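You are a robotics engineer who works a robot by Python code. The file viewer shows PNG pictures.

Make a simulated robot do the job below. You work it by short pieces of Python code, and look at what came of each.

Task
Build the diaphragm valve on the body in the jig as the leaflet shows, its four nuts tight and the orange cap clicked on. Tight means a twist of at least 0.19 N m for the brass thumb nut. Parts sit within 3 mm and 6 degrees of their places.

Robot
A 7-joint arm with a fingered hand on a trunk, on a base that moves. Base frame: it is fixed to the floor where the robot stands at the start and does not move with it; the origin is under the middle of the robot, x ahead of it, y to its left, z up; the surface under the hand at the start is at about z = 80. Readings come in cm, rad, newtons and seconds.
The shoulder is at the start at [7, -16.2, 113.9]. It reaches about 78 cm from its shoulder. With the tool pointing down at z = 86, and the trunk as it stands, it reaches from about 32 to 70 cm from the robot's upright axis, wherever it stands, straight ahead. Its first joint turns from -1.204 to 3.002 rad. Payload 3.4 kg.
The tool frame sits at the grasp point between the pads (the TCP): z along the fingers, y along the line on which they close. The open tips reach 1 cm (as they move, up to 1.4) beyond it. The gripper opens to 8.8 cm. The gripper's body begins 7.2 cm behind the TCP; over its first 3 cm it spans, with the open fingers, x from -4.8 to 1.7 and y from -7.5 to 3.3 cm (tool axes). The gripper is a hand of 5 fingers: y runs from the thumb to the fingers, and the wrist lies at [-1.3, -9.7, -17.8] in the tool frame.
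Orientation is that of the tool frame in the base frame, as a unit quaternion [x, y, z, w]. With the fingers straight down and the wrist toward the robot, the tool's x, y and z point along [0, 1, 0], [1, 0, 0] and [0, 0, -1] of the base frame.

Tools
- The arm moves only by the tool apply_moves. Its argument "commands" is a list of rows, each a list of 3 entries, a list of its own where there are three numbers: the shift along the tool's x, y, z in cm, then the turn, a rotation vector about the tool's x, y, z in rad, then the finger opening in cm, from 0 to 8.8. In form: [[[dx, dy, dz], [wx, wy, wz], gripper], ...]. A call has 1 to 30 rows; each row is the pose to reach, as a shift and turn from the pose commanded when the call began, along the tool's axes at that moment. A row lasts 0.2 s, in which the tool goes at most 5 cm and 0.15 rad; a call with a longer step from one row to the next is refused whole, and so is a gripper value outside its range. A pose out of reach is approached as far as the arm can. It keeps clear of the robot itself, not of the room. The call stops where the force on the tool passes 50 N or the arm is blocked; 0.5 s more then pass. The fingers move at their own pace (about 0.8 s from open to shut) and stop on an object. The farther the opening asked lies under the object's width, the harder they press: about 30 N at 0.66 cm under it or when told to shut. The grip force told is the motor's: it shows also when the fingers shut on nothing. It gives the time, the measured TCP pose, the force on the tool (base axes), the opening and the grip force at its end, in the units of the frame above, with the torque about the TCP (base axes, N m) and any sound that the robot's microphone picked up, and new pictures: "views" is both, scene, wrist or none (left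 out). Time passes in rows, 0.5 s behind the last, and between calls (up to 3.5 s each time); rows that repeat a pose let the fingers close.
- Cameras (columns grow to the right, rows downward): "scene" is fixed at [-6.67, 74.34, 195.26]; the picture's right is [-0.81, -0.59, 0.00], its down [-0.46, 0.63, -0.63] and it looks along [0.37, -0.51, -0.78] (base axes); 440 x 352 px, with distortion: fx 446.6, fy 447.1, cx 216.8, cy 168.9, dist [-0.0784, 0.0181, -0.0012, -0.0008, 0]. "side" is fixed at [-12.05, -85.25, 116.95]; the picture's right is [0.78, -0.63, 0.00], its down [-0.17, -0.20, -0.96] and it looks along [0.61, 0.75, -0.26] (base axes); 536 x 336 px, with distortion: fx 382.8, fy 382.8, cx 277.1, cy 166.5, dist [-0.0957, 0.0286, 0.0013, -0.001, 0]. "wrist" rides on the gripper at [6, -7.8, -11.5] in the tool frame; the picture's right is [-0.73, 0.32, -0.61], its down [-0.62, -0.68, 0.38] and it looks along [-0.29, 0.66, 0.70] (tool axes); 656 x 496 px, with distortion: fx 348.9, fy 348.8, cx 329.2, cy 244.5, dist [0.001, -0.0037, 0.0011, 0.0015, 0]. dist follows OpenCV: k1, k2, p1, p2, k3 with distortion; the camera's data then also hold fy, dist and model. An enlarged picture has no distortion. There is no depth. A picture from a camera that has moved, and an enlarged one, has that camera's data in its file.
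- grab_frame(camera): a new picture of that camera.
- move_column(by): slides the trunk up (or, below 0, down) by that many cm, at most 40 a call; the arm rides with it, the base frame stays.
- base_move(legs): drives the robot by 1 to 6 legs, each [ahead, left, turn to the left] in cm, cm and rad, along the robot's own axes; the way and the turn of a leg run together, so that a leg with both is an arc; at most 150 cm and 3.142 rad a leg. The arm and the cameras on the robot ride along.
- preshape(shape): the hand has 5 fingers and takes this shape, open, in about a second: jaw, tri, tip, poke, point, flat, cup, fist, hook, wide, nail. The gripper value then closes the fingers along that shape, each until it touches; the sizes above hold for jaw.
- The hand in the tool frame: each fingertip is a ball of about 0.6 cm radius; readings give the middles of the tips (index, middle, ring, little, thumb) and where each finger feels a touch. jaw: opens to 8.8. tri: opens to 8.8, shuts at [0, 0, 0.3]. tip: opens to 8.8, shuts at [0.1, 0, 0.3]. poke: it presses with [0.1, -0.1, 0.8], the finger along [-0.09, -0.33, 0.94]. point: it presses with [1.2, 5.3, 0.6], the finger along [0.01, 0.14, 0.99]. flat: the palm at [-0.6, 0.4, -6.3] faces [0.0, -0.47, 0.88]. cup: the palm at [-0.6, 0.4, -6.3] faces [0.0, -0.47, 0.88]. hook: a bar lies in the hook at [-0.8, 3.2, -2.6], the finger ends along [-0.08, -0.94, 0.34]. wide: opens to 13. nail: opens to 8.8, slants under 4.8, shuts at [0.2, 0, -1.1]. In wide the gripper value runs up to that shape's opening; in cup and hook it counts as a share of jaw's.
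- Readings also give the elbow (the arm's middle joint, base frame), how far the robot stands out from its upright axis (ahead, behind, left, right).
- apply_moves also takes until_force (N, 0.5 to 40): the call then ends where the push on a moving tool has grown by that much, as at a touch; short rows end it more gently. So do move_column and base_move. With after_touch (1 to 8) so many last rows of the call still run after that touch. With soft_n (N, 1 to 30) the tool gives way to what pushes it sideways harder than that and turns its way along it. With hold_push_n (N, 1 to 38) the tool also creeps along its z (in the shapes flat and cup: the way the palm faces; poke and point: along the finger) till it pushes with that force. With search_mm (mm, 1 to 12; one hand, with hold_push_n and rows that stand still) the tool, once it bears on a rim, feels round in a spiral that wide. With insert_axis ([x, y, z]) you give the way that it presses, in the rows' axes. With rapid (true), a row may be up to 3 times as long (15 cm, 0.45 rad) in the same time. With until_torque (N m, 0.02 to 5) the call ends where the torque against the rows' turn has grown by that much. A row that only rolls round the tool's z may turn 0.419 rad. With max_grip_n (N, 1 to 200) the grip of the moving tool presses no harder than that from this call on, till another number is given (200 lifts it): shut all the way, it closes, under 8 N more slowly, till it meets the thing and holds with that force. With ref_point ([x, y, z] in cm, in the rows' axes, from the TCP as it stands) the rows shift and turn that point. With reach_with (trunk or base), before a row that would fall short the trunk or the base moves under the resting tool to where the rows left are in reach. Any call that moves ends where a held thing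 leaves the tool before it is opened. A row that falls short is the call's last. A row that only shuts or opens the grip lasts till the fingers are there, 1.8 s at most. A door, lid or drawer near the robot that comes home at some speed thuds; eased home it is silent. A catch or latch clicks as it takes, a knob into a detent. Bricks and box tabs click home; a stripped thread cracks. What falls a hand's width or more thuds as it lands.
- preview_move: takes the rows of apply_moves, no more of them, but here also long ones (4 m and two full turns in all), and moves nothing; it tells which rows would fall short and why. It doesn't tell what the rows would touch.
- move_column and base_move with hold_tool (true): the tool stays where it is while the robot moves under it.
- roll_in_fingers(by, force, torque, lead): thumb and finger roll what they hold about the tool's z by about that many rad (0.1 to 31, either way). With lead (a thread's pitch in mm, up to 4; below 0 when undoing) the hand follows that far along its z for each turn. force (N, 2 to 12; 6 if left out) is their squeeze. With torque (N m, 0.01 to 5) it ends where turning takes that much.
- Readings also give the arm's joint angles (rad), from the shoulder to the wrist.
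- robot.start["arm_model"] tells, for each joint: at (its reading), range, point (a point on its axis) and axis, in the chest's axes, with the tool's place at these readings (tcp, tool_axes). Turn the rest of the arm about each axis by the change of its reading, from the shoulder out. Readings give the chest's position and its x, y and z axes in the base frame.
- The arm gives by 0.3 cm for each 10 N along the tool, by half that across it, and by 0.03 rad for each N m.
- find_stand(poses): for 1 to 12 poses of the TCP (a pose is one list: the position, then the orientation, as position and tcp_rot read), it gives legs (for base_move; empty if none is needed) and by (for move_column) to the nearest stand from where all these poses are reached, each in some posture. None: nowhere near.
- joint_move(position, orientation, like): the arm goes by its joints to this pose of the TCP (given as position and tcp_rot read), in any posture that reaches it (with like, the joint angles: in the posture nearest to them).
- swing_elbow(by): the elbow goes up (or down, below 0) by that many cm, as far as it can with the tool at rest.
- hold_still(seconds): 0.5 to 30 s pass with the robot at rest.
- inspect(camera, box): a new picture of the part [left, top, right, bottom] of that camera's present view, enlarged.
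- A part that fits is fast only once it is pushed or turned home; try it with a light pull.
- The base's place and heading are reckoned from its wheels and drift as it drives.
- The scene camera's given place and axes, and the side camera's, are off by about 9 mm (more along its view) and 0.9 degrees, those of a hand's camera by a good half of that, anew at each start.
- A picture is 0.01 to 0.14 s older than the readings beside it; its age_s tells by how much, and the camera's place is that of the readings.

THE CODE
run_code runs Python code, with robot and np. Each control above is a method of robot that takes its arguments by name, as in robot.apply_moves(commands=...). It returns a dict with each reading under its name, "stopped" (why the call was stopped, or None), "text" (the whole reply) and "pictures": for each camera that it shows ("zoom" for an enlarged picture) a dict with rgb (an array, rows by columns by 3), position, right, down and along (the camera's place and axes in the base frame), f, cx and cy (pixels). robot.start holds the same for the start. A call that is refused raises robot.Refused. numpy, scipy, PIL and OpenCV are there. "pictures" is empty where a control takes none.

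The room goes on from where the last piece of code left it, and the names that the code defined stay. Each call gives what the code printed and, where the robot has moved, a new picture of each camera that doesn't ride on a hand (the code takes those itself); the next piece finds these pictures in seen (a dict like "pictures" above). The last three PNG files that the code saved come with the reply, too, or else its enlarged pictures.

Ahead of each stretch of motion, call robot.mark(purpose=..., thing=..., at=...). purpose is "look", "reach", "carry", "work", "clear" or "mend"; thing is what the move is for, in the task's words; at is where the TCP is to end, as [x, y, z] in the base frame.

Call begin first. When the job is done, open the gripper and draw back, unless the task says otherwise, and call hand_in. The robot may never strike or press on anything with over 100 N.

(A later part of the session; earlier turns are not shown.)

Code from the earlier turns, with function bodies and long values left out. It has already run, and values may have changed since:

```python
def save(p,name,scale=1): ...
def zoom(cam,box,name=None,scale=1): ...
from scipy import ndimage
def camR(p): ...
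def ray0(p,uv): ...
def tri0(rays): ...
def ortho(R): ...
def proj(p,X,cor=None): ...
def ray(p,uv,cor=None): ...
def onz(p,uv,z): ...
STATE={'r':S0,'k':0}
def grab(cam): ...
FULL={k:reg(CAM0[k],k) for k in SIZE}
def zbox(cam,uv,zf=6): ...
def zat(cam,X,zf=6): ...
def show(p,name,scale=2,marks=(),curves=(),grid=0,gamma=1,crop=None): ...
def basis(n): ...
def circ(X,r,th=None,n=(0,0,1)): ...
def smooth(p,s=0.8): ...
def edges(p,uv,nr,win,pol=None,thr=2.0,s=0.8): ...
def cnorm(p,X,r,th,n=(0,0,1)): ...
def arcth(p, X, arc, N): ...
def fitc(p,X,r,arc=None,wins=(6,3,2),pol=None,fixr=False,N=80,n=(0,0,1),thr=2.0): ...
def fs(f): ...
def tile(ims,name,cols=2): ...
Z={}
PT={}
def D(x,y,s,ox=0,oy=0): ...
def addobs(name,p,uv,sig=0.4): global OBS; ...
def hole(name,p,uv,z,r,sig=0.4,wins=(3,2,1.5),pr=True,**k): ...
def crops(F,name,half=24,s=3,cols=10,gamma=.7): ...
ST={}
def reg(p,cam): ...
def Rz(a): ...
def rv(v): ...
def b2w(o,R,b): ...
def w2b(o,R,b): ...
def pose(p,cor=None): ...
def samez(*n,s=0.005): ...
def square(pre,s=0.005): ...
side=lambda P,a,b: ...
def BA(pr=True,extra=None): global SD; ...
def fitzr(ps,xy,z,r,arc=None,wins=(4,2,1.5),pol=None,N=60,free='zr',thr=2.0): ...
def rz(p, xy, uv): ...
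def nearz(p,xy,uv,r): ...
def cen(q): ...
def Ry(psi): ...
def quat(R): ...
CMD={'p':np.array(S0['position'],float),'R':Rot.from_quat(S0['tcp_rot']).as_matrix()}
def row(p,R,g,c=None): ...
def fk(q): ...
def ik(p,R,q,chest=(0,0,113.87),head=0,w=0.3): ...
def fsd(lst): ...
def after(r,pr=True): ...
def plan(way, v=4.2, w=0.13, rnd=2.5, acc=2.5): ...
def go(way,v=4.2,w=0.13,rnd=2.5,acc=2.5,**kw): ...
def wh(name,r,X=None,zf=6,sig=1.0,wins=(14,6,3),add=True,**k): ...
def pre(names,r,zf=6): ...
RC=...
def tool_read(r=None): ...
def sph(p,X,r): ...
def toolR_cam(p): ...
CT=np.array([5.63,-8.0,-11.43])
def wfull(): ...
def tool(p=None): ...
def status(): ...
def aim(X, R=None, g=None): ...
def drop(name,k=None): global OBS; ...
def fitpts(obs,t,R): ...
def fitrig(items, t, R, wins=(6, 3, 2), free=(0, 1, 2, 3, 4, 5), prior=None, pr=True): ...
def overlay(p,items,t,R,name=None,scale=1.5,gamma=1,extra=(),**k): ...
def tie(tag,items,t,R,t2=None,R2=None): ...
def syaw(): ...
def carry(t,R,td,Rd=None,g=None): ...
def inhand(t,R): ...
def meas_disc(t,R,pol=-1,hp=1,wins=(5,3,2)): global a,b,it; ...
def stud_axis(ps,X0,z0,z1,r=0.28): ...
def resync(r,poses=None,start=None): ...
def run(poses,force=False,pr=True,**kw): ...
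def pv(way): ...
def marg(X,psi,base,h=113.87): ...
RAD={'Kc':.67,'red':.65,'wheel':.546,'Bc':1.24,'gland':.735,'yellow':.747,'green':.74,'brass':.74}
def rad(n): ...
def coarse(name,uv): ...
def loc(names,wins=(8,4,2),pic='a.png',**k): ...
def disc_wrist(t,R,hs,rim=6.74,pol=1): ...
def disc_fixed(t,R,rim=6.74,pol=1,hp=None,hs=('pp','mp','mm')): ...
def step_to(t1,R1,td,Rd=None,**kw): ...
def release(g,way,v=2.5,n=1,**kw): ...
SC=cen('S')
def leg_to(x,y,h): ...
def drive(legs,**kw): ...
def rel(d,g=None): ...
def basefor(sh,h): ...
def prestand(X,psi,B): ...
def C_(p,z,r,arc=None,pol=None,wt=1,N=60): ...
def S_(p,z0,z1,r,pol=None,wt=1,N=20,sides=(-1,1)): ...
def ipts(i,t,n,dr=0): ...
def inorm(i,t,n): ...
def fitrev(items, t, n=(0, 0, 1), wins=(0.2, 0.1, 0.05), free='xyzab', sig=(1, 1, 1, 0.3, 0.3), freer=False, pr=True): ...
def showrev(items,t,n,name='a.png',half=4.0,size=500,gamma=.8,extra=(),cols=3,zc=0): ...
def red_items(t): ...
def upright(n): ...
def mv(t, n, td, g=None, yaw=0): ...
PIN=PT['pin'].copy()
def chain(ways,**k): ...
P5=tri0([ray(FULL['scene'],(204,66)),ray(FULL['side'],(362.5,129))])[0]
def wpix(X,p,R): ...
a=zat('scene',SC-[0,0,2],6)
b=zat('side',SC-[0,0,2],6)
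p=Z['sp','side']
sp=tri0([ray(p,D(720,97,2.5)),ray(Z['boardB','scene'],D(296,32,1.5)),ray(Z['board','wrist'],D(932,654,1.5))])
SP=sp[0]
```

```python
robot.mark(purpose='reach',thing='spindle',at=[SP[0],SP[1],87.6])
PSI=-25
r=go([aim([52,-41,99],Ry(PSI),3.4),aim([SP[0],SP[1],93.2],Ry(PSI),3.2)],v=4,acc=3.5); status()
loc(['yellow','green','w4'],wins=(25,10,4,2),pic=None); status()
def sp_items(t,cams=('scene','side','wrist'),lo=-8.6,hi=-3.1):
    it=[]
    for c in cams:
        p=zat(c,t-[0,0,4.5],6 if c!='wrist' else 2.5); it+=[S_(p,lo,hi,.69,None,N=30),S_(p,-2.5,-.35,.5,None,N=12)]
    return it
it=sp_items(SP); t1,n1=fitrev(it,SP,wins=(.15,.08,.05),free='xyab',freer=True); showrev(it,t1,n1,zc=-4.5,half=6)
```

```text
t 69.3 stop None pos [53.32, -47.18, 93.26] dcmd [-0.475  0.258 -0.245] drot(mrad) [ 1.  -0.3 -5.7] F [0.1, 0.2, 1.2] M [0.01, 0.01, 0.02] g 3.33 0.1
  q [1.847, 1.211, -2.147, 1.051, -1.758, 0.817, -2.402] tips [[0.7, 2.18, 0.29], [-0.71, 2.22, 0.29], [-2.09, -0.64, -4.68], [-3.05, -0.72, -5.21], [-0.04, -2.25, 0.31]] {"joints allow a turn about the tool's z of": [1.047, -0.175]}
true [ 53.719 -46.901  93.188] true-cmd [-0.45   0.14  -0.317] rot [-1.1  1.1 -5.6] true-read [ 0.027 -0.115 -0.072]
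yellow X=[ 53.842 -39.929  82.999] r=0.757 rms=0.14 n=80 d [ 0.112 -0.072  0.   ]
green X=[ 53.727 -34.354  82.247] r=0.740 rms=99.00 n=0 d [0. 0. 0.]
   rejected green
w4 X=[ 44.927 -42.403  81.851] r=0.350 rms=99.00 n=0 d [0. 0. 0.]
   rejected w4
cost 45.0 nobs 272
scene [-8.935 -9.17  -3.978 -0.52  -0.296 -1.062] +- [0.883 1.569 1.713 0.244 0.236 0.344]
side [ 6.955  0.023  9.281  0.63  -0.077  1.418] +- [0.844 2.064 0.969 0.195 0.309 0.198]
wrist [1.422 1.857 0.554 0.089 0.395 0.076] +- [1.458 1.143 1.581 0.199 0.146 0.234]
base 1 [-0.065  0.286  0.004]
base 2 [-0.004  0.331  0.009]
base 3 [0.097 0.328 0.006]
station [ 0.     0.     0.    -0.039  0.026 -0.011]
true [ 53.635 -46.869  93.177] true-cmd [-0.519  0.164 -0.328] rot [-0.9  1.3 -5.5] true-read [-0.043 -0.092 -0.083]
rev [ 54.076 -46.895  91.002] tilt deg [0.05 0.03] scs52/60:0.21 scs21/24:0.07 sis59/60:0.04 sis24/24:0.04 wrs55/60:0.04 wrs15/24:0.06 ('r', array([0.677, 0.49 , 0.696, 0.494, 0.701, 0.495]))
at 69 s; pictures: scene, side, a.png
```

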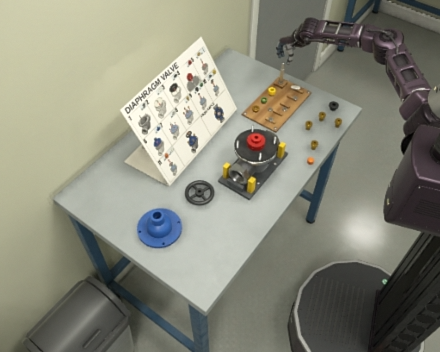

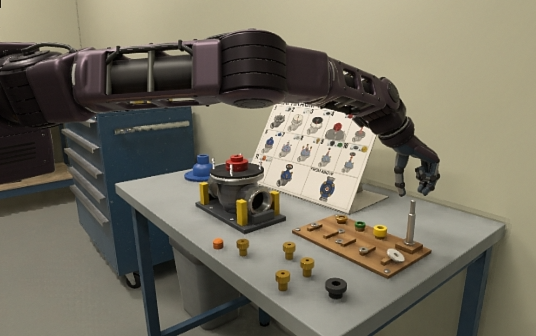

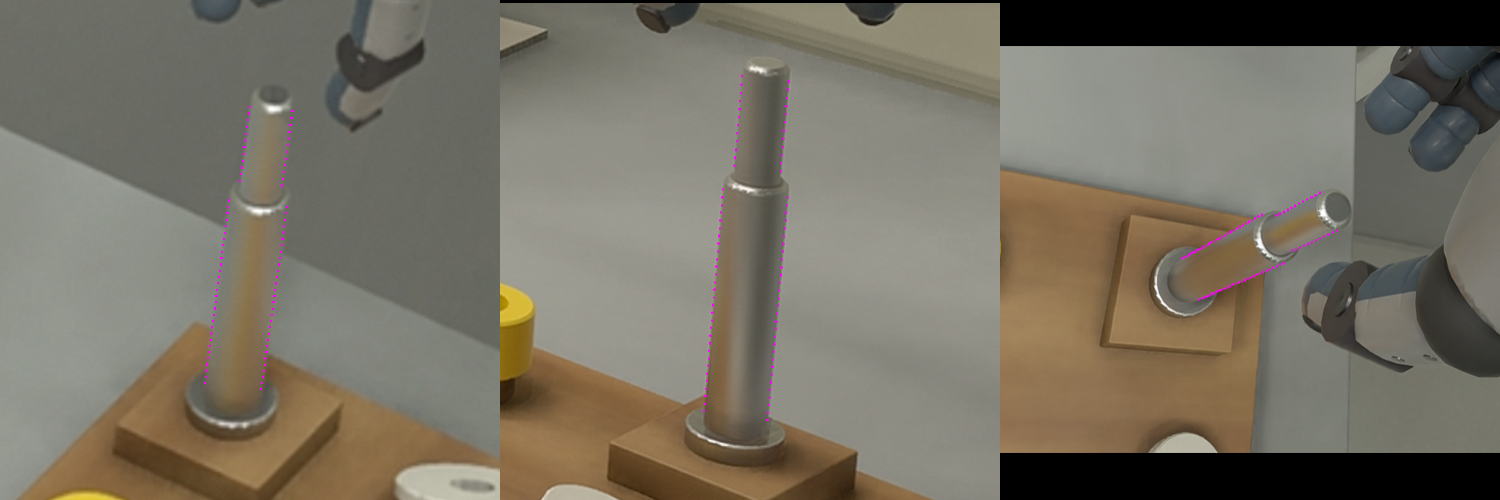

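```python
SP=t1.copy(); MOFF=np.array([-.17,.24,-.3])
def aimb(X,R=None,g=None,bl=.6):
    c=aim(X,R,g); p,_=tool(); cur=p-b2w(CMD['p'],CMD['R'],STATE['b'])[0]; return (c[0]+bl*(cur-MOFF),c[1],c[2])
T=np.r_[SP[:2],87.55]-0.1*Ry(PSI)[:,1]
r=go([aimb(T+[0,0,3.6],Ry(PSI),3.2),aimb(T,Ry(PSI),2.8)],v=1.6,rnd=1,acc=2.5); status()
def axis_in_tool(t,n=(0,0,1),z=0.3):
    p,Rt=tool(); a_=Rt.T@(t-p); d=Rt.T@np.array(n,float); return a_+d*(z-a_[2])/d[2]
loc(['yellow'],wins=(25,10,4,2),pic=None); status(); print(axis_in_tool(SP))
tile([show(zat('side',T,6),None,1.5,gamma=.8),show(zat('wrist',T,3),None,1.1,gamma=.7)],'a.png')
```

```text
t 71.2 stop None pos [53.32, -47.41, 87.6] dcmd [-0.617  0.06  -0.261] drot(mrad) [ -1.5  -1.5 -12.8] F [0.3, 0.1, 1.3] M [0.01, 0.02, 0.02] g 2.89 0.2
  q [1.653, 1.175, -2.1, 0.984, -1.758, 0.688, -2.349] tips [[0.77, 2.03, 0.33], [-0.7, 1.95, 0.31], [-2.09, -0.64, -4.68], [-3.05, -0.72, -5.21], [0.09, -2.04, 0.16]] {"joints allow a turn about the tool's z of": [0.873, -0.175]}
true [ 53.763 -46.984  87.485] true-cmd [-0.532  0.08  -0.377] rot [ -0.8   2.  -12. ] true-read [ 0.085  0.024 -0.115]
yellow X=[ 53.819 -39.88   82.993] r=0.758 rms=0.17 n=80 d [0.063 0.014 0.   ]
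cost 45.2 nobs 274
scene [-8.915 -9.317 -4.123 -0.501 -0.297 -1.057] +- [0.88  1.538 1.685 0.241 0.236 0.342]
side [ 6.974 -0.167  9.201  0.655 -0.077  1.423] +- [0.843 2.024 0.954 0.187 0.309 0.19 ]
wrist [1.575 1.797 0.4   0.093 0.401 0.078] +- [1.42  1.135 1.547 0.198 0.145 0.234]
base 1 [-0.065  0.285  0.004]
base 2 [-0.007  0.336  0.009]
base 3 [0.094 0.328 0.005]
station [-0.     0.    -0.    -0.034 -0.008 -0.01 ]
true [ 53.716 -47.     87.474] true-cmd [-0.572  0.065 -0.387] rot [ -0.8   2.2 -12. ] true-read [ 0.045  0.009 -0.126]
[0.249 0.281 0.3  ]
at 71 s; pictures: scene, side, a.png
```

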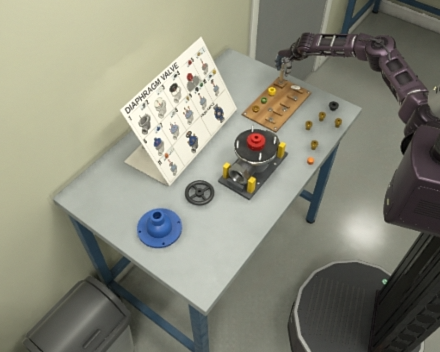

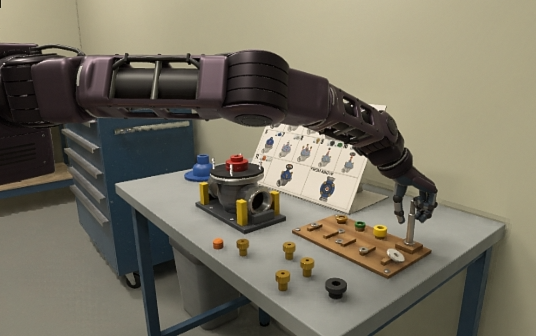

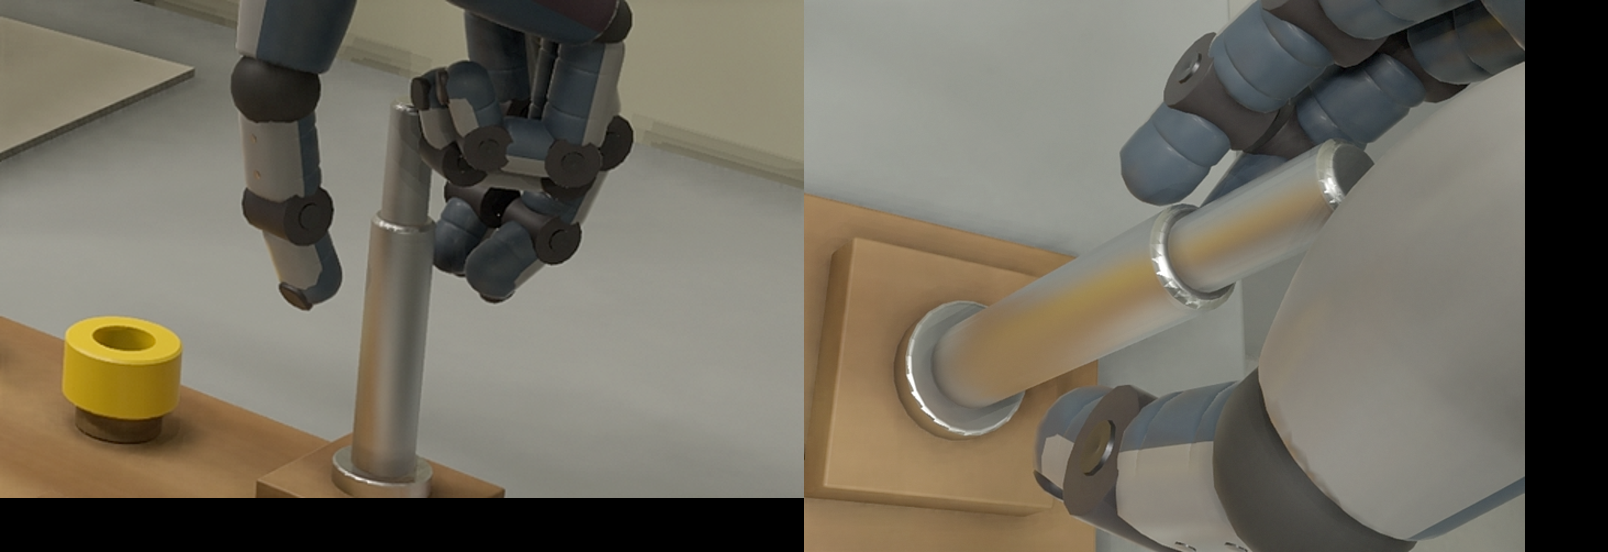

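```python
c=rel([.24,.18,0]); r=run([(c[0],c[1],2.3),(c[0],c[1],1.9),(c[0],c[1],0),(c[0],c[1],0),(c[0],c[1],0)],max_grip_n=6); status()
robot.mark(purpose='carry',thing='spindle',at=[PT['redon'][0],PT['redon'][1],101])
r=go([(CMD['p']+[0,0,2.2],CMD['R'],0)],v=.8,acc=2,until_force=6); p,Rt=status()
t=SP+[0,0,2.2]; it=sp_items(t,cams=('side','wrist'),hi=-5.2); it=[it[0],it[2],it[3]]
t1,n1=fitrev(it,t,wins=(.4,.2,.1,.05),free='xyab'); showrev(it,t1,n1,zc=-5.5,half=6.5); print(axis_in_tool(t1,n1))
```

```text
t 73.5 stop None pos [53.78, -47.29, 87.63] dcmd [-0.421  0.038 -0.232] drot(mrad) [ -1.5  -1.5 -10.1] F [0.4, -0.9, 0.7] M [0.01, 0.04, 0.02] g 0.77 4.6
  q [1.646, 1.161, -2.096, 0.963, -1.742, 0.686, -2.363] tips [[0.91, 0.8, 0.37], [-0.73, 0.92, 0.32], [-2.17, -0.58, -5.17], [-2.99, -0.75, -5.54], [0.01, -0.99, 0.18]] {'mean force': [0.19, -0.01, -0.14], 'touch': [[0.41, 0.45, 0.45], [-0.38, 0.53, 0.27], None, None, [-0.04, -0.68, 0.22]], "joints allow a turn about the tool's z of": [0.873, -0.175]}
true [ 53.988 -46.808  87.606] true-cmd [-0.564  0.114 -0.256] rot [ -2.7  -1.3 -11. ] true-read [-0.143  0.078 -0.024]
t 74.9 stop None pos [53.78, -47.3, 89.78] dcmd [-0.421  0.028 -0.282] drot(mrad) [ -3.2  -2.5 -10.1] F [0.1, 0.0, -1.0] M [-0.03, 0.01, 0.0] g 0.75 5.5
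  q [1.7, 1.175, -2.08, 0.981, -1.752, 0.744, -2.386] tips [[0.8, 0.73, 0.24], [-0.74, 0.9, 0.26], [-2.12, -0.25, -5.49], [-3.05, -0.36, -5.85], [-0.04, -1.05, 0.17]] {'touch': [[0.55, 0.47, 0.32], [-0.5, 0.64, 0.27], None, None, [0.04, -0.57, 0.17]], "joints allow a turn about the tool's z of": [0.873, -0.175]}
true [ 54.174 -46.771  89.587] true-cmd [-0.378  0.151 -0.475] rot [ -2.5   0.4 -10.3] true-read [ 0.043  0.125 -0.193]
rev [ 54.426 -46.914  93.202] tilt deg [ 1.2  -0.44] sis59/60:0.13 wrs47/60:0.19 wrs14/24:0.13 
[-0.028  0.201  0.3  ]
at 75 s; pictures: scene, side, a.png
```

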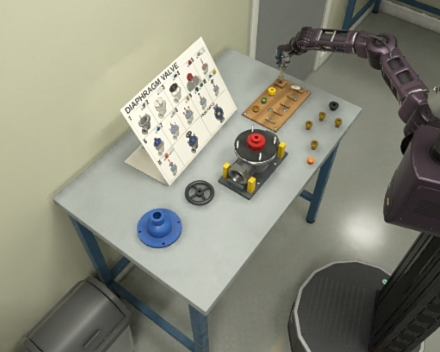

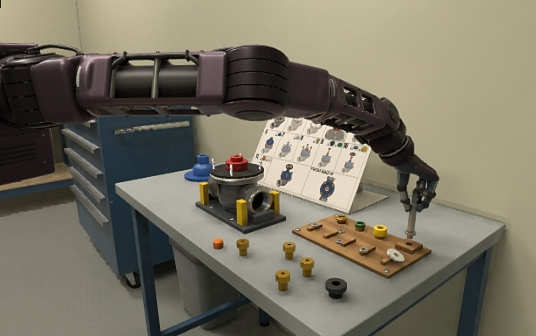

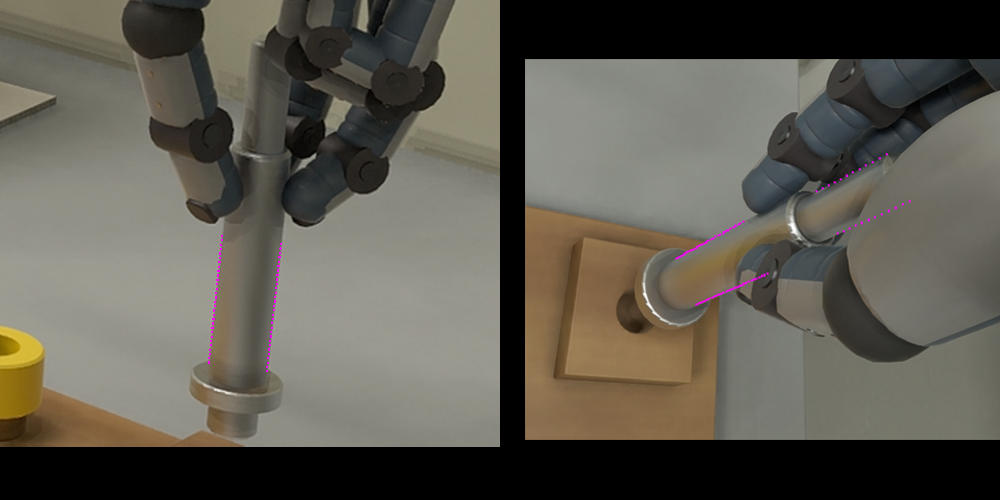

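```python
RO=PT['redon'].copy(); print(RO)
td=RO+[0,0,10.3+.7]; IH=inhand(t1,upright(n1).T)
way=[mv(t1,n1,[53,-44,100],yaw=3),mv(t1,n1,[44,-18,108.3],yaw=40),mv(t1,n1,td+[.3,-1.5,1.6],yaw=55),mv(t1,n1,td+[-.3,-.1,0],yaw=55)]
r=go(way,v=3.2,rnd=4,acc=3.5); p,Rt=status()
t=p+Rt@IH[0]; n=Rt@IH[1][:,2]; print(t,n)
def sph_items(t,n):
    a=zat('scene',t-n*7.5,6); b=zat('side',t-n*7,6); w=zat('wrist',t-n*7.5,3.5)
    return [S_(a,-8.3,-5.6,.68,None,N=20),S_(b,-8.6,-4.9,.696,None,N=30),S_(b,-10.1,-9.6,.58,None,N=6),S_(w,-8.3,-6.2,.70,None,N=20),C_(b,-9.38,1.1,[(-60,60)],None,N=20),C_(w,-8.88,1.1,[(60,120),(-120,-60)],None,N=20),C_(a,-9.38,1.1,[(-70,70)],None,N=20)]
it=sph_items(t,n); t1,n1=fitrev(it,t,n,wins=(.4,.2,.1,.05)); showrev(it,t1,n1,zc=-8.5,half=4.5,extra=[RO]); print('foot',t1-10.3*n1-RO)
```

```text
[39.636 -6.399 94.952]
t 78.8 stop None pos [39.47, -6.56, 102.51] dcmd [ 0.083  0.494 -0.296] drot(mrad) [ 4.7  2.9 -9.9] F [0.2, -0.7, -1.3] M [0.0, -0.01, -0.04] g 0.81 5.6
  q [2.026, 0.935, -1.929, 2.016, -1.868, 1.04, -2.152] tips [[0.71, 0.83, 0.35], [-0.74, 0.9, 0.26], [-2.12, -0.25, -5.49], [-3.05, -0.36, -5.85], [0.03, -1.12, 0.2]] {'touch': [[0.46, 0.58, 0.32], [-0.52, 0.6, 0.27], None, None, [-0.01, -0.61, 0.27]], "joints allow a turn about the tool's z of": [1.745, -0.524]}
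true [ 39.471  -6.158 102.587] true-cmd [-0.048  0.571 -0.219] rot [  4.6   2.  -11.3] true-read [-0.128  0.077  0.077]
[ 39.68   -6.101 106.208] [ 0.004 -0.006  1.   ]
rev [ 39.963  -5.823 106.477] tilt deg [1.86 2.45] scs1/40:1.74 sis36/60:0.06 sis6/12:0.66 wrs27/40:0.60 sic13/20:0.24 wrc4/20:0.38 scc13/20:0.78 
foot [-0.007  0.135  1.239]
at 79 s; pictures: scene, side, a.png
```

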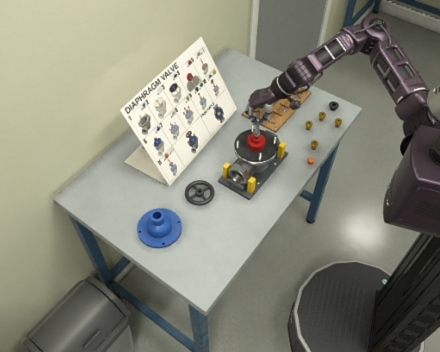

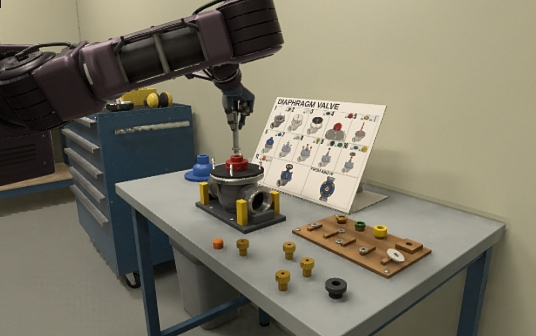

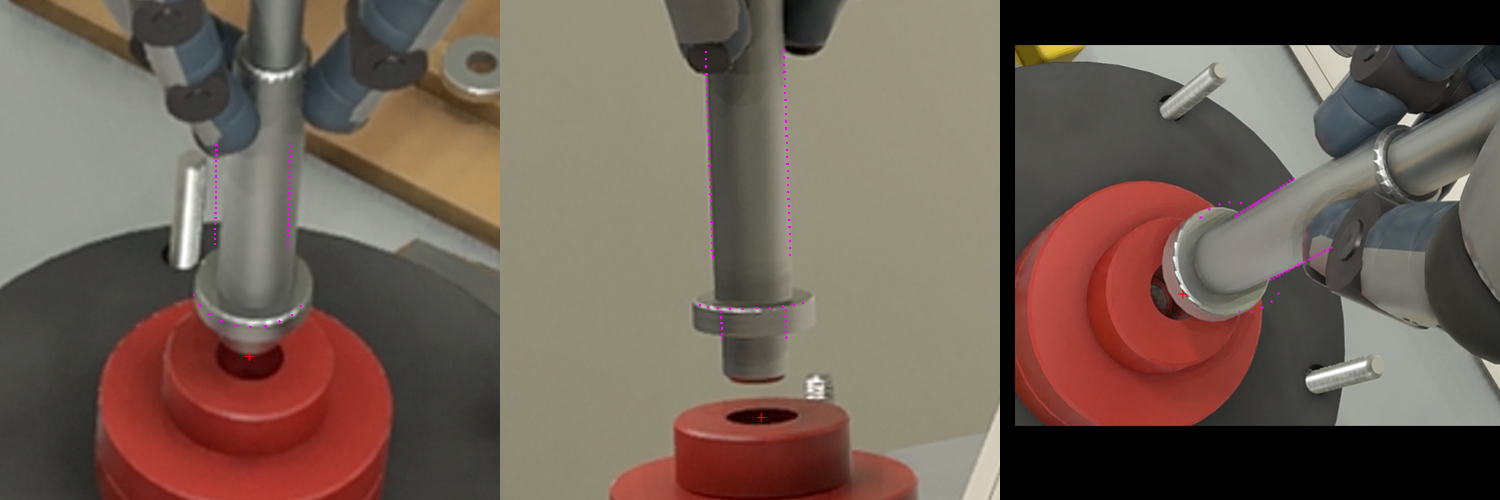

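```python
def studloc(names=('Smp','Spp','Spm','Smm'),pic=None,guess=None):
    # the stud tips' flats; a wide search by the best common shift first
    ps={n:zat('wrist',PT[n],6) for n in names if (lambda uv:10<uv[0]<646 and 10<uv[1]<486)(proj(wfull(),PT[n]))}
    best=[]
    for dx in np.arange(-.35,.351,.025):
        for dy in np.arange(-.35,.351,.025):
            sc_=0
            for n,p in ps.items():
                X=PT[n]+[dx,dy,0]; th=np.linspace(0,2*np.pi,24,endpoint=False); im=smooth(p,1.0)
                s=lambda r:(lambda uv:np.stack([ndimage.map_coordinates(im[...,c],[uv[:,1],uv[:,0]],order=1,mode='nearest') for c in range(3)],-1))(proj(p,circ(X,r,th)))
                i1,i2,i0=s(.18),s(.225),s(.09)
                sc_+=np.mean(np.sqrt(np.linalg.norm(i1-i2,axis=1)))-1.0*np.sqrt(np.linalg.norm(np.vstack([i1,i0]).std(0)))
            best.append((sc_,dx,dy))
    sc_,dx,dy=max(best); print('shift',round(dx,3),round(dy,3),round(sc_,1)); F=[]
    for n,p in ps.items():
        f=fitc(p,PT[n]+[dx,dy,0],.2,wins=(4,2,2),fixr=True,thr=1.0); F.append(f); d=f['X']-PT[n]; ok=f['n']>35 and np.hypot(d[0]-dx,d[1]-dy)<.08
        print(n,fs(f),d,'' if ok else 'rejected')
        if ok: addobs(n,p,f['uv'],1.)
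    BA(False); print('station',ST.get(STATE['k']))
    if pic: crops(F,pic,half=30,s=4,cols=4)
studloc(pic='b.png'); status(); RO=PT['redon'].copy()
t=np.array([39.7,-6.2,106.0]); n=np.array([0,0,1.])
t1,n1=fitrev(it[:4],t,n,wins=(.25,.15,.08),free='xyab'); t1,n1=fitrev(it,t1,n1,wins=(.12,.08,.05)); showrev(it,t1,n1,zc=-8.5,half=4.5,extra=[RO]); print('foot',t1-10.3*n1-RO)
```

```text
shift -0.025 0.125 8.8
Smp X=[35.291 -2.051 94.427] r=0.200 rms=0.15 n=80 [-0.035  0.143  0.   ] 
Spp X=[43.682 -2.049 94.428] r=0.200 rms=0.26 n=76 [-0.001  0.135  0.   ] 
Spm X=[ 43.681 -10.437  94.429] r=0.200 rms=0.26 n=73 [-0.011  0.104  0.   ] 
Smm X=[ 35.29  -10.443  94.428] r=0.200 rms=0.25 n=75 [-0.046  0.106  0.   ] 
station [-0.001 -0.     0.     0.041 -0.075 -0.067]
true [ 39.524  -6.297 102.527] true-cmd [-0.023  0.476 -0.279] rot [  4.1   2.  -10.9] true-read [-0.103 -0.019  0.017]
rev [ 39.699  -6.236 106.   ] tilt deg [0.46 0.25] scs29/40:0.60 sis33/60:0.15 sis7/12:0.05 wrs27/40:0.18 
rev [ 39.708  -6.227 106.045] tilt deg [0.52 0.31] scs28/40:0.61 sis39/60:0.17 sis8/12:0.04 wrs33/40:0.08 sic18/20:0.15 wrc19/20:0.39 scc19/20:0.22 
foot [-0.014  0.138  0.78 ]
at 79 s; pictures: b.png, a.png
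```

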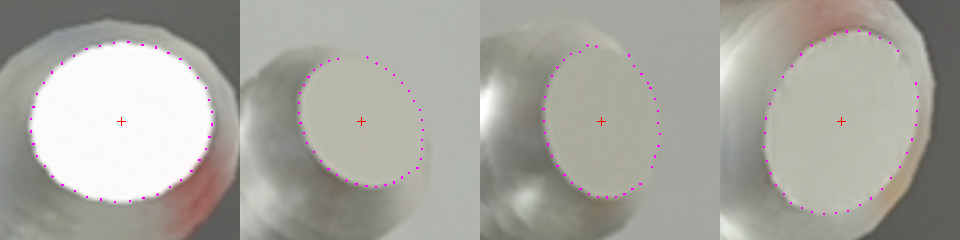

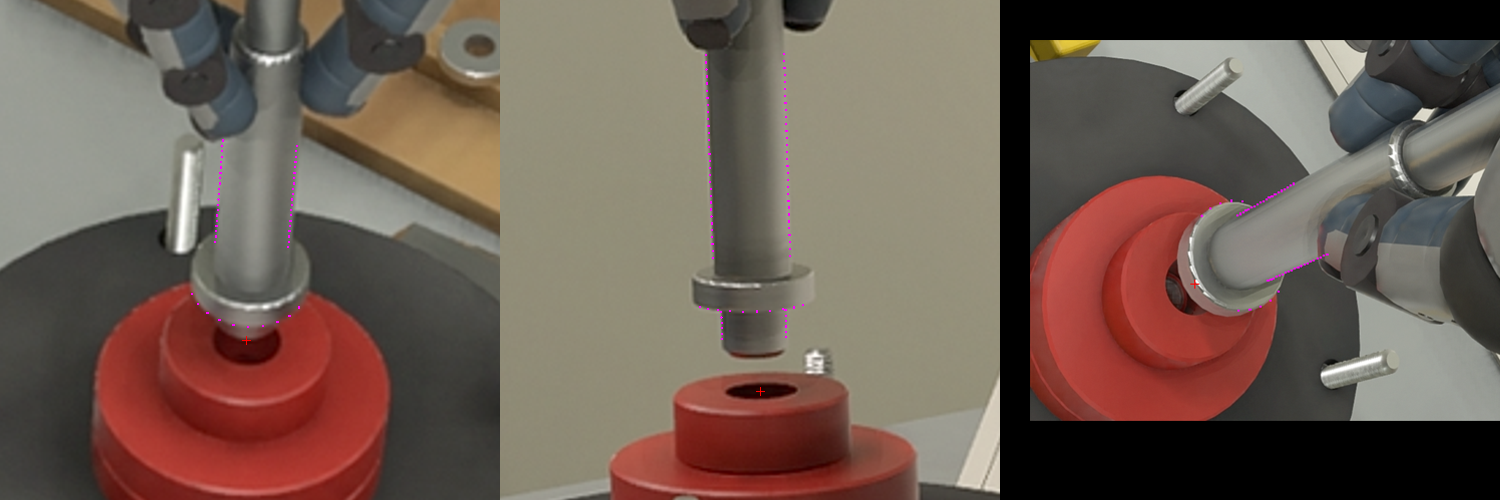

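```python
c1=mv(t1,n1,RO+[0,0,10.3+.35]); c2=mv(t1,n1,RO+[0,0,9.38-.2])
r=run(chain([([c1],dict(v=.3,acc=1.5)),([c2],dict(v=.25,acc=1.5))]),until_force=4); p,Rt=status()
t=RO+[0,0,9.38]; it=sph_items(t,np.array([0,0,1.])); it=[it[0],it[1],it[4],it[6]]; t1,n1=fitrev(it,t,wins=(.2,.1,.05)); showrev(it,t1,n1,zc=-8.5,half=4.5); print('collar',t1-9.38*n1-RO)
```

```text
t 80.8 stop stopped in row 8: the force on the tool changed by as much as was asked; the commanded pose now lies on the row's line, as far along as the tool got pos [39.22, -7.06, 101.9] dcmd [-0.118  0.169 -0.087] drot(mrad) [-2.3  1.4 -9. ] F [0.3, 0.0, 0.1] M [-0.03, -0.01, -0.02] g 0.83 6.8
  q [2.011, 0.953, -1.934, 2.04, -1.909, 1.035, -2.135] tips [[0.71, 0.83, 0.35], [-0.74, 0.9, 0.26], [-2.12, -0.25, -5.49], [-3.05, -0.36, -5.85], [-0.11, -1.01, 0.24]] {'touch': [[0.48, 0.51, 0.29], [-0.53, 0.58, 0.26], None, None, [-0.1, -0.58, 0.12]], "joints allow a turn about the tool's z of": [1.745, -0.524], 'stopped in row 8': "the force on the tool changed by as much as was asked; the commanded pose now lies on the row's line, as far along as the tool got"}
true [ 39.418  -6.768 101.77 ] true-cmd [-0.081  0.18  -0.217] rot [-2.7 -0.4 -9.8] true-read [ 0.039  0.012 -0.13 ]
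rev [ 39.874  -6.09  104.08 ] tilt deg [1.06 1.87] scs28/40:0.21 sis43/60:0.25 sic18/20:0.16 scc2/20:1.18 
collar [ 0.072  0.025 -0.259]
at 81 s; pictures: scene, side, a.png
```

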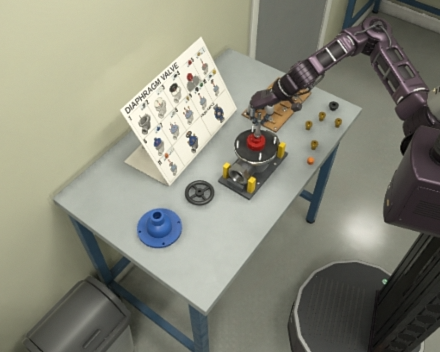

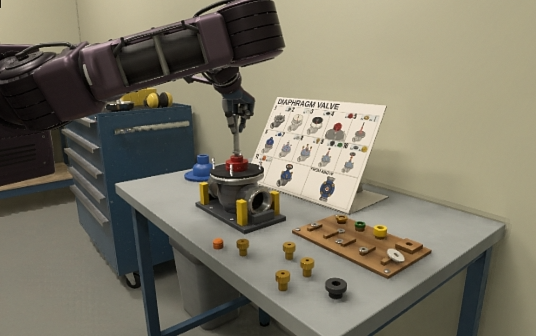

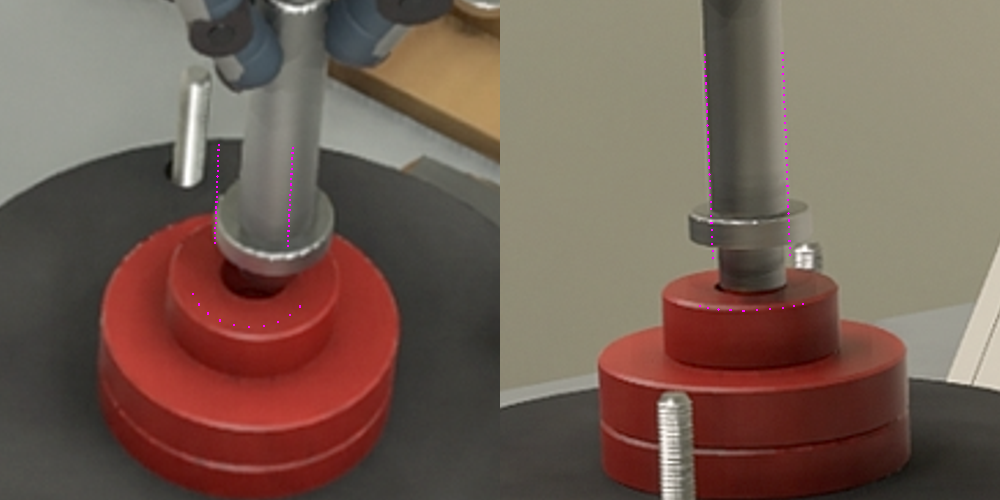

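```python
p,Rt=tool(); t=np.array([39.55,-6.7,105.25])
it=sph_items(t,np.array([0,0,1.])); it2=[it[0],it[1],it[2],it[4],it[6]]; t1,n1=fitrev(it2,t,wins=(.25,.15,.08,.05)); showrev(it2,t1,n1,zc=-8.5,half=4.5)
def red_on(t):
    a=zat('scene',t-[0,0,1.5],6); b=zat('side',t-[0,0,2],6)
    return [C_(a,-3.29,2.77,[(-80,80)],[1,-1,-1][:0] or [-1,1,1]),S_(b,-3.0,-1.35,2.783,[-1,1,1]),S_(a,-3.0,-1.5,2.783,[-1,1,1],N=10)]
ir=red_on(RO); R2_,_=fitrev(ir,RO,wins=(.3,.15,.08,.05),free='xy'); showrev(ir,R2_,np.array([0,0,1.]),'b.png',zc=-1.5)
print('red moved',R2_-RO,'foot',t1-10.3*n1-R2_)
```

```text
rev [ 39.476  -6.711 105.345] tilt deg [-0.1   0.02] scs33/40:0.39 sis51/60:0.16 sis11/12:0.24 sic15/20:0.20 scc20/20:0.18 
rev [39.627 -6.43  94.965] tilt deg [0. 0.] scc60/60:0.26 sis26/40:0.34 scs16/20:0.14 
red moved [-0.001 -0.009  0.   ] foot [-0.134 -0.285  0.079]
at 81 s; pictures: a.png, b.png
```

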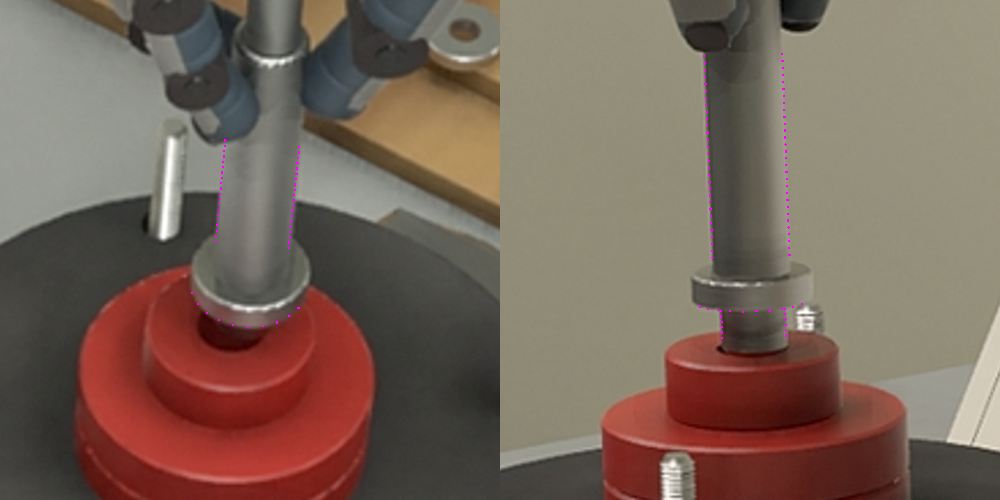

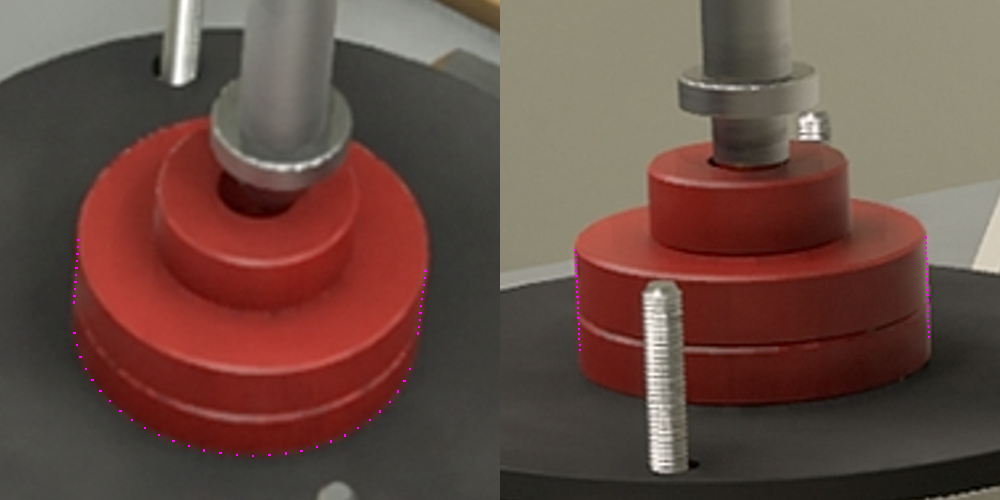

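```python
robot.mark(purpose='mend',thing='spindle',at=[RO[0],RO[1],101])
d=RO-(t1-10.3*n1); d[2]=0
r=run([(CMD['p']+[0,0,.15]+d*.3,CMD['R'],0),(CMD['p']+[0,0,.15]+d*.9,CMD['R'],0)]); status()
t=t1+d+[0,0,.12]; it=sph_items(t,n1); it2=[it[0],it[1],it[2],it[4],it[6]]; t1,n1=fitrev(it2,t,wins=(.2,.12,.08,.05)); showrev(it2,t1,n1,zc=-8.5,half=4.5); print('foot',t1-10.38*n1-RO)
```

```text
t 81.5 stop None pos [39.41, -6.72, 101.89] dcmd [-0.05   0.245 -0.247] drot(mrad) [-3.   4.1 -9. ] F [-0.3, -0.5, -1.2] M [-0.01, 0.0, 0.01] g 0.76 6.1
  q [2.009, 0.941, -1.93, 2.03, -1.906, 1.033, -2.135] tips [[0.83, 0.7, 0.37], [-0.74, 0.9, 0.26], [-2.12, -0.25, -5.49], [-3.05, -0.36, -5.85], [0.0, -1.1, 0.16]] {'touch': [[0.54, 0.48, 0.36], [-0.53, 0.59, 0.36], None, None, [-0.15, -0.63, 0.18]], "joints allow a turn about the tool's z of": [1.745, -0.524]}
true [ 39.51   -6.426 101.89 ] true-cmd [-0.109  0.257 -0.247] rot [-0.8 -0.6 -8.8] true-read [-0.058  0.013  0.   ]
rev [ 39.588  -6.427 105.359] tilt deg [-0.47 -0.26] scs36/40:0.49 sis47/60:0.16 sis11/12:0.29 sic16/20:0.07 scc18/20:0.09 
foot [0.045 0.041 0.014]
at 82 s; pictures: scene, side, a.png
```

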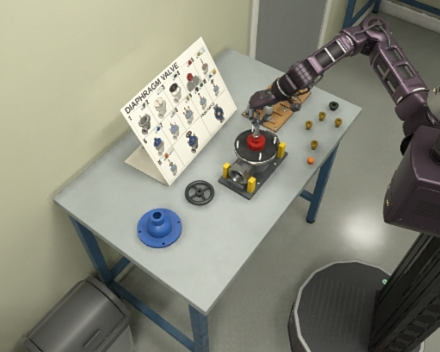

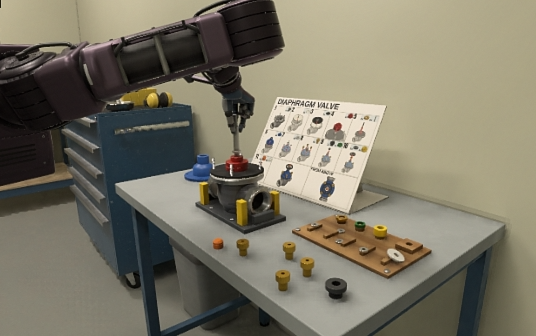

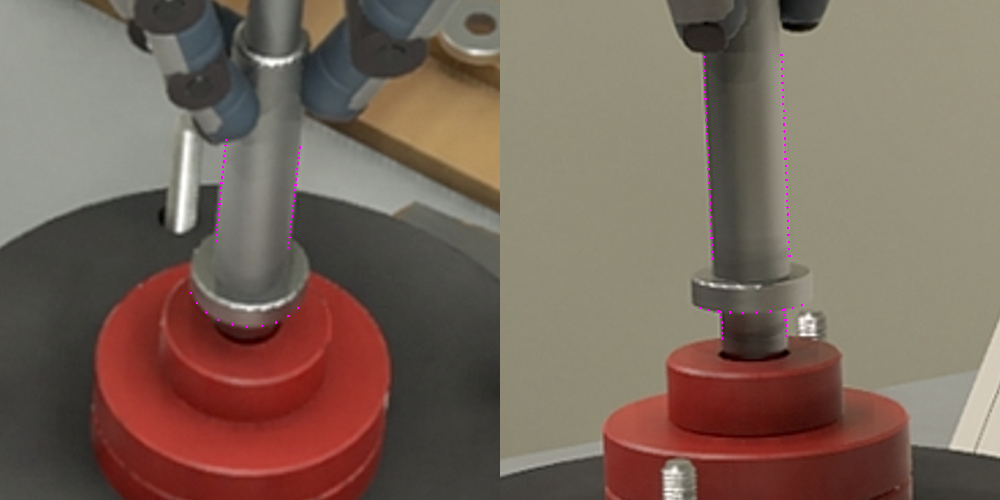

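```python
robot.mark(purpose='carry',thing='spindle',at=[RO[0],RO[1],100.8])
r=go([(CMD['p']+[-.02,-.02,-1.25],CMD['R'],0)],v=.25,acc=2,until_force=4); status()
t=RO+[0,0,9.38]; it=sph_items(t,np.array([0,0,1.])); it2=[it[0],it[1],it[4],it[6]]; t1,n1=fitrev(it2,t,wins=(.15,.1,.05)); showrev(it2,t1,n1,zc=-8.5,half=4.5); print('collar',t1-9.38*n1-RO)
```

```text
t 83.7 stop stopped in row 7: the force on the tool changed by as much as was asked; the commanded pose now lies on the row's line, as far along as the tool got pos [39.33, -6.68, 100.86] dcmd [-0.112  0.303 -0.153] drot(mrad) [-2.3  1.4 -9. ] F [-0.1, -0.6, 0.3] M [0.0, 0.0, -0.02] g 0.78 6.1
  q [1.984, 0.948, -1.937, 2.039, -1.939, 1.023, -2.117] tips [[0.83, 0.7, 0.37], [-0.74, 0.9, 0.26], [-2.12, -0.25, -5.49], [-3.05, -0.36, -5.85], [0.0, -1.1, 0.16]] {'touch': [[0.47, 0.52, 0.31], [-0.59, 0.58, 0.27], None, None, [-0.17, -0.56, 0.15]], "joints allow a turn about the tool's z of": [1.745, -0.524], 'stopped in row 7': "the force on the tool changed by as much as was asked; the commanded pose now lies on the row's line, as far along as the tool got"}
true [ 39.473  -6.479 100.836] true-cmd [-0.129  0.222 -0.177] rot [-1.   0.8 -9.9] true-read [-0.015 -0.08  -0.024]
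rev [ 39.637  -6.345 104.343] tilt deg [0.24 0.72] scs27/40:0.72 sis41/60:0.10 sic8/20:0.11 scc18/20:0.05 
collar [-0.031 -0.041 -0.001]
at 84 s; pictures: scene, side, a.png
```

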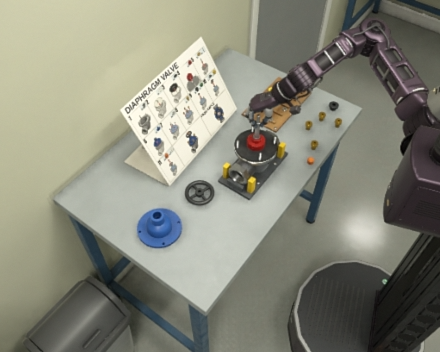

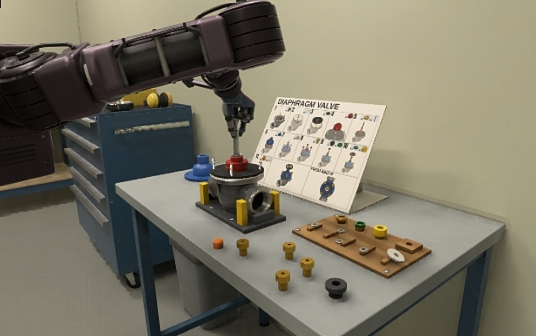

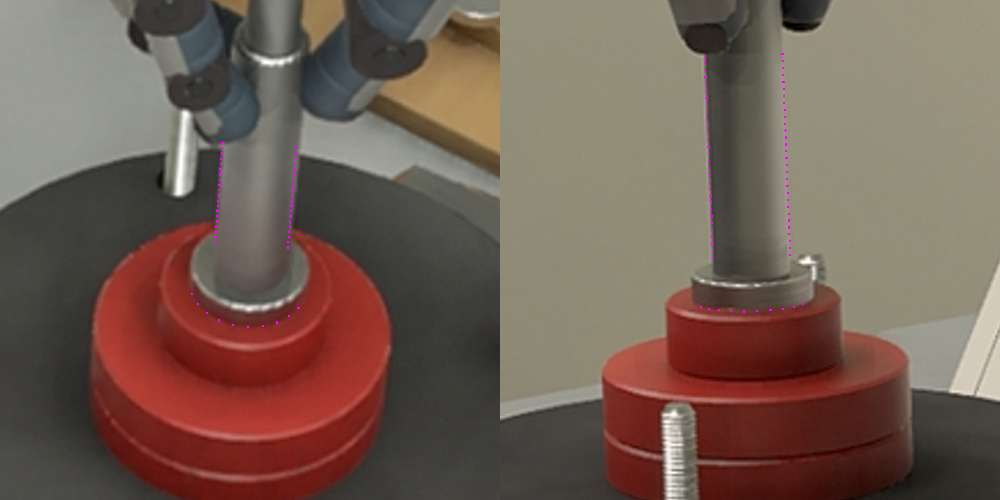

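```python
robot.mark(purpose='clear',thing='spindle',at=[RO[0],RO[1],106.8])
p0=CMD['p'].copy(); R0=CMD['R']
r=release(2.8,[(p0+[0,0,6.0],R0,3.6)],v=2.0)
robot.mark(purpose='reach',thing='brass ring',at=list(np.r_[PT['brass'][:2],82.1]))
PSI=-8; X=PT['brass']
r=go([(p0+[2.5,-6,6.5],Ry(20),4.2),aim(X+[-1.5,1.5,11],Ry(PSI),4.6),aim(X+[.15,0,3.2],Ry(PSI),4.4)],v=4,rnd=4,acc=3); status()
loc(['brass','green','w1','w2'],wins=(25,10,4,2),pic=None); status()
def spindle_now(t=None):
    t=RO+[0,0,9.38] if t is None else t
    a=zat('scene',t-[0,0,4],6); b=zat('side',t-[0,0,4.5],6)
    return [S_(a,-8.0,-3.2,.68,None,N=30),S_(a,-2.5,-.4,.49,None,N=14),S_(b,-8.6,-3.2,.696,None,N=30),S_(b,-2.6,-.3,.494,None,N=14)]
isp=spindle_now(); ST_,SN_=fitrev(isp,RO+[0,0,9.38],wins=(.2,.1,.05),free='xyab'); showrev(isp,ST_,SN_,zc=-4.5,half=6); show(wfull(),'b.png',1.2)
```

```text
t 86.8 stop None pos [39.51, -6.79, 106.73] dcmd [ 0.068  0.193 -0.283] drot(mrad) [-2.3  1.4 -9. ] F [0.1, -1.0, -0.2] M [0.02, -0.01, -0.02] g 3.51 0.1
  q [2.082, 0.932, -1.862, 1.979, -1.77, 1.114, -2.224] tips [[0.68, 2.37, 0.38], [-0.71, 2.29, 0.29], [-2.04, -0.67, -4.66], [-3.0, -0.72, -5.2], [-0.14, -2.39, 0.14]] {"joints allow a turn about the tool's z of": [1.571, -0.524]}
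t 90.3 stop None pos [53.41, -29.19, 85.36] dcmd [-0.224  0.265 -0.276] drot(mrad) [-2.   2.2 -8.5] F [-0.5, 0.0, -0.3] M [0.01, 0.0, -0.04] g 4.45 0.1
  q [1.614, 1.042, -2.054, 1.349, -2.082, 0.735, -2.026] tips [[0.66, 2.75, 0.41], [-0.73, 2.77, 0.26], [-2.04, -0.67, -4.66], [-3.0, -0.72, -5.2], [-0.02, -2.87, 0.23]] {"joints allow a turn about the tool's z of": [1.396, -0.349]}
true [ 53.533 -28.888  85.301] true-cmd [-0.388  0.204 -0.335] rot [-3.5  1.3 -7.9] true-read [-0.162 -0.059 -0.059]
brass X=[ 53.762 -28.913  82.052] r=0.746 rms=0.17 n=68 d [ 0.009 -0.004  0.   ]
green X=[ 54.42  -34.647  82.256] r=0.832 rms=99.00 n=0 d [ 0.659 -0.229  0.   ]
   rejected green
w1 X=[ 46.376 -27.436  81.858] r=0.358 rms=0.09 n=68 d [ 0.038 -0.019  0.   ]
w2 X=[ 49.629 -32.288  81.056] r=0.239 rms=0.43 n=30 d [-0.009  0.121  0.   ]
   rejected w2
cost 47.9 nobs 286
scene [-8.88  -9.312 -4.179 -0.488 -0.303 -1.119] +- [0.857 1.524 1.677 0.238 0.235 0.336]
side [ 6.986 -0.229  9.165  0.677 -0.073  1.352] +- [0.833 2.013 0.929 0.182 0.307 0.181]
wrist [1.57  1.817 0.289 0.095 0.417 0.059] +- [1.401 1.111 1.525 0.198 0.143 0.231]
base 1 [-0.066  0.288  0.004]
base 2 [0.003 0.351 0.009]
base 3 [0.115 0.285 0.006]
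station [ 0.    -0.    -0.    -0.026  0.027  0.04 ]
true [ 53.497 -28.863  85.343] true-cmd [-0.414  0.232 -0.293] rot [-3.5  1.2 -8.2] true-read [-0.189 -0.032 -0.017]
rev [ 39.599  -6.446 104.345] tilt deg [0.06 0.22] scs55/60:0.44 scs25/28:0.26 sis46/60:0.16 sis16/28:0.05
at 90 s; pictures: scene, side, a.png, b.png
```

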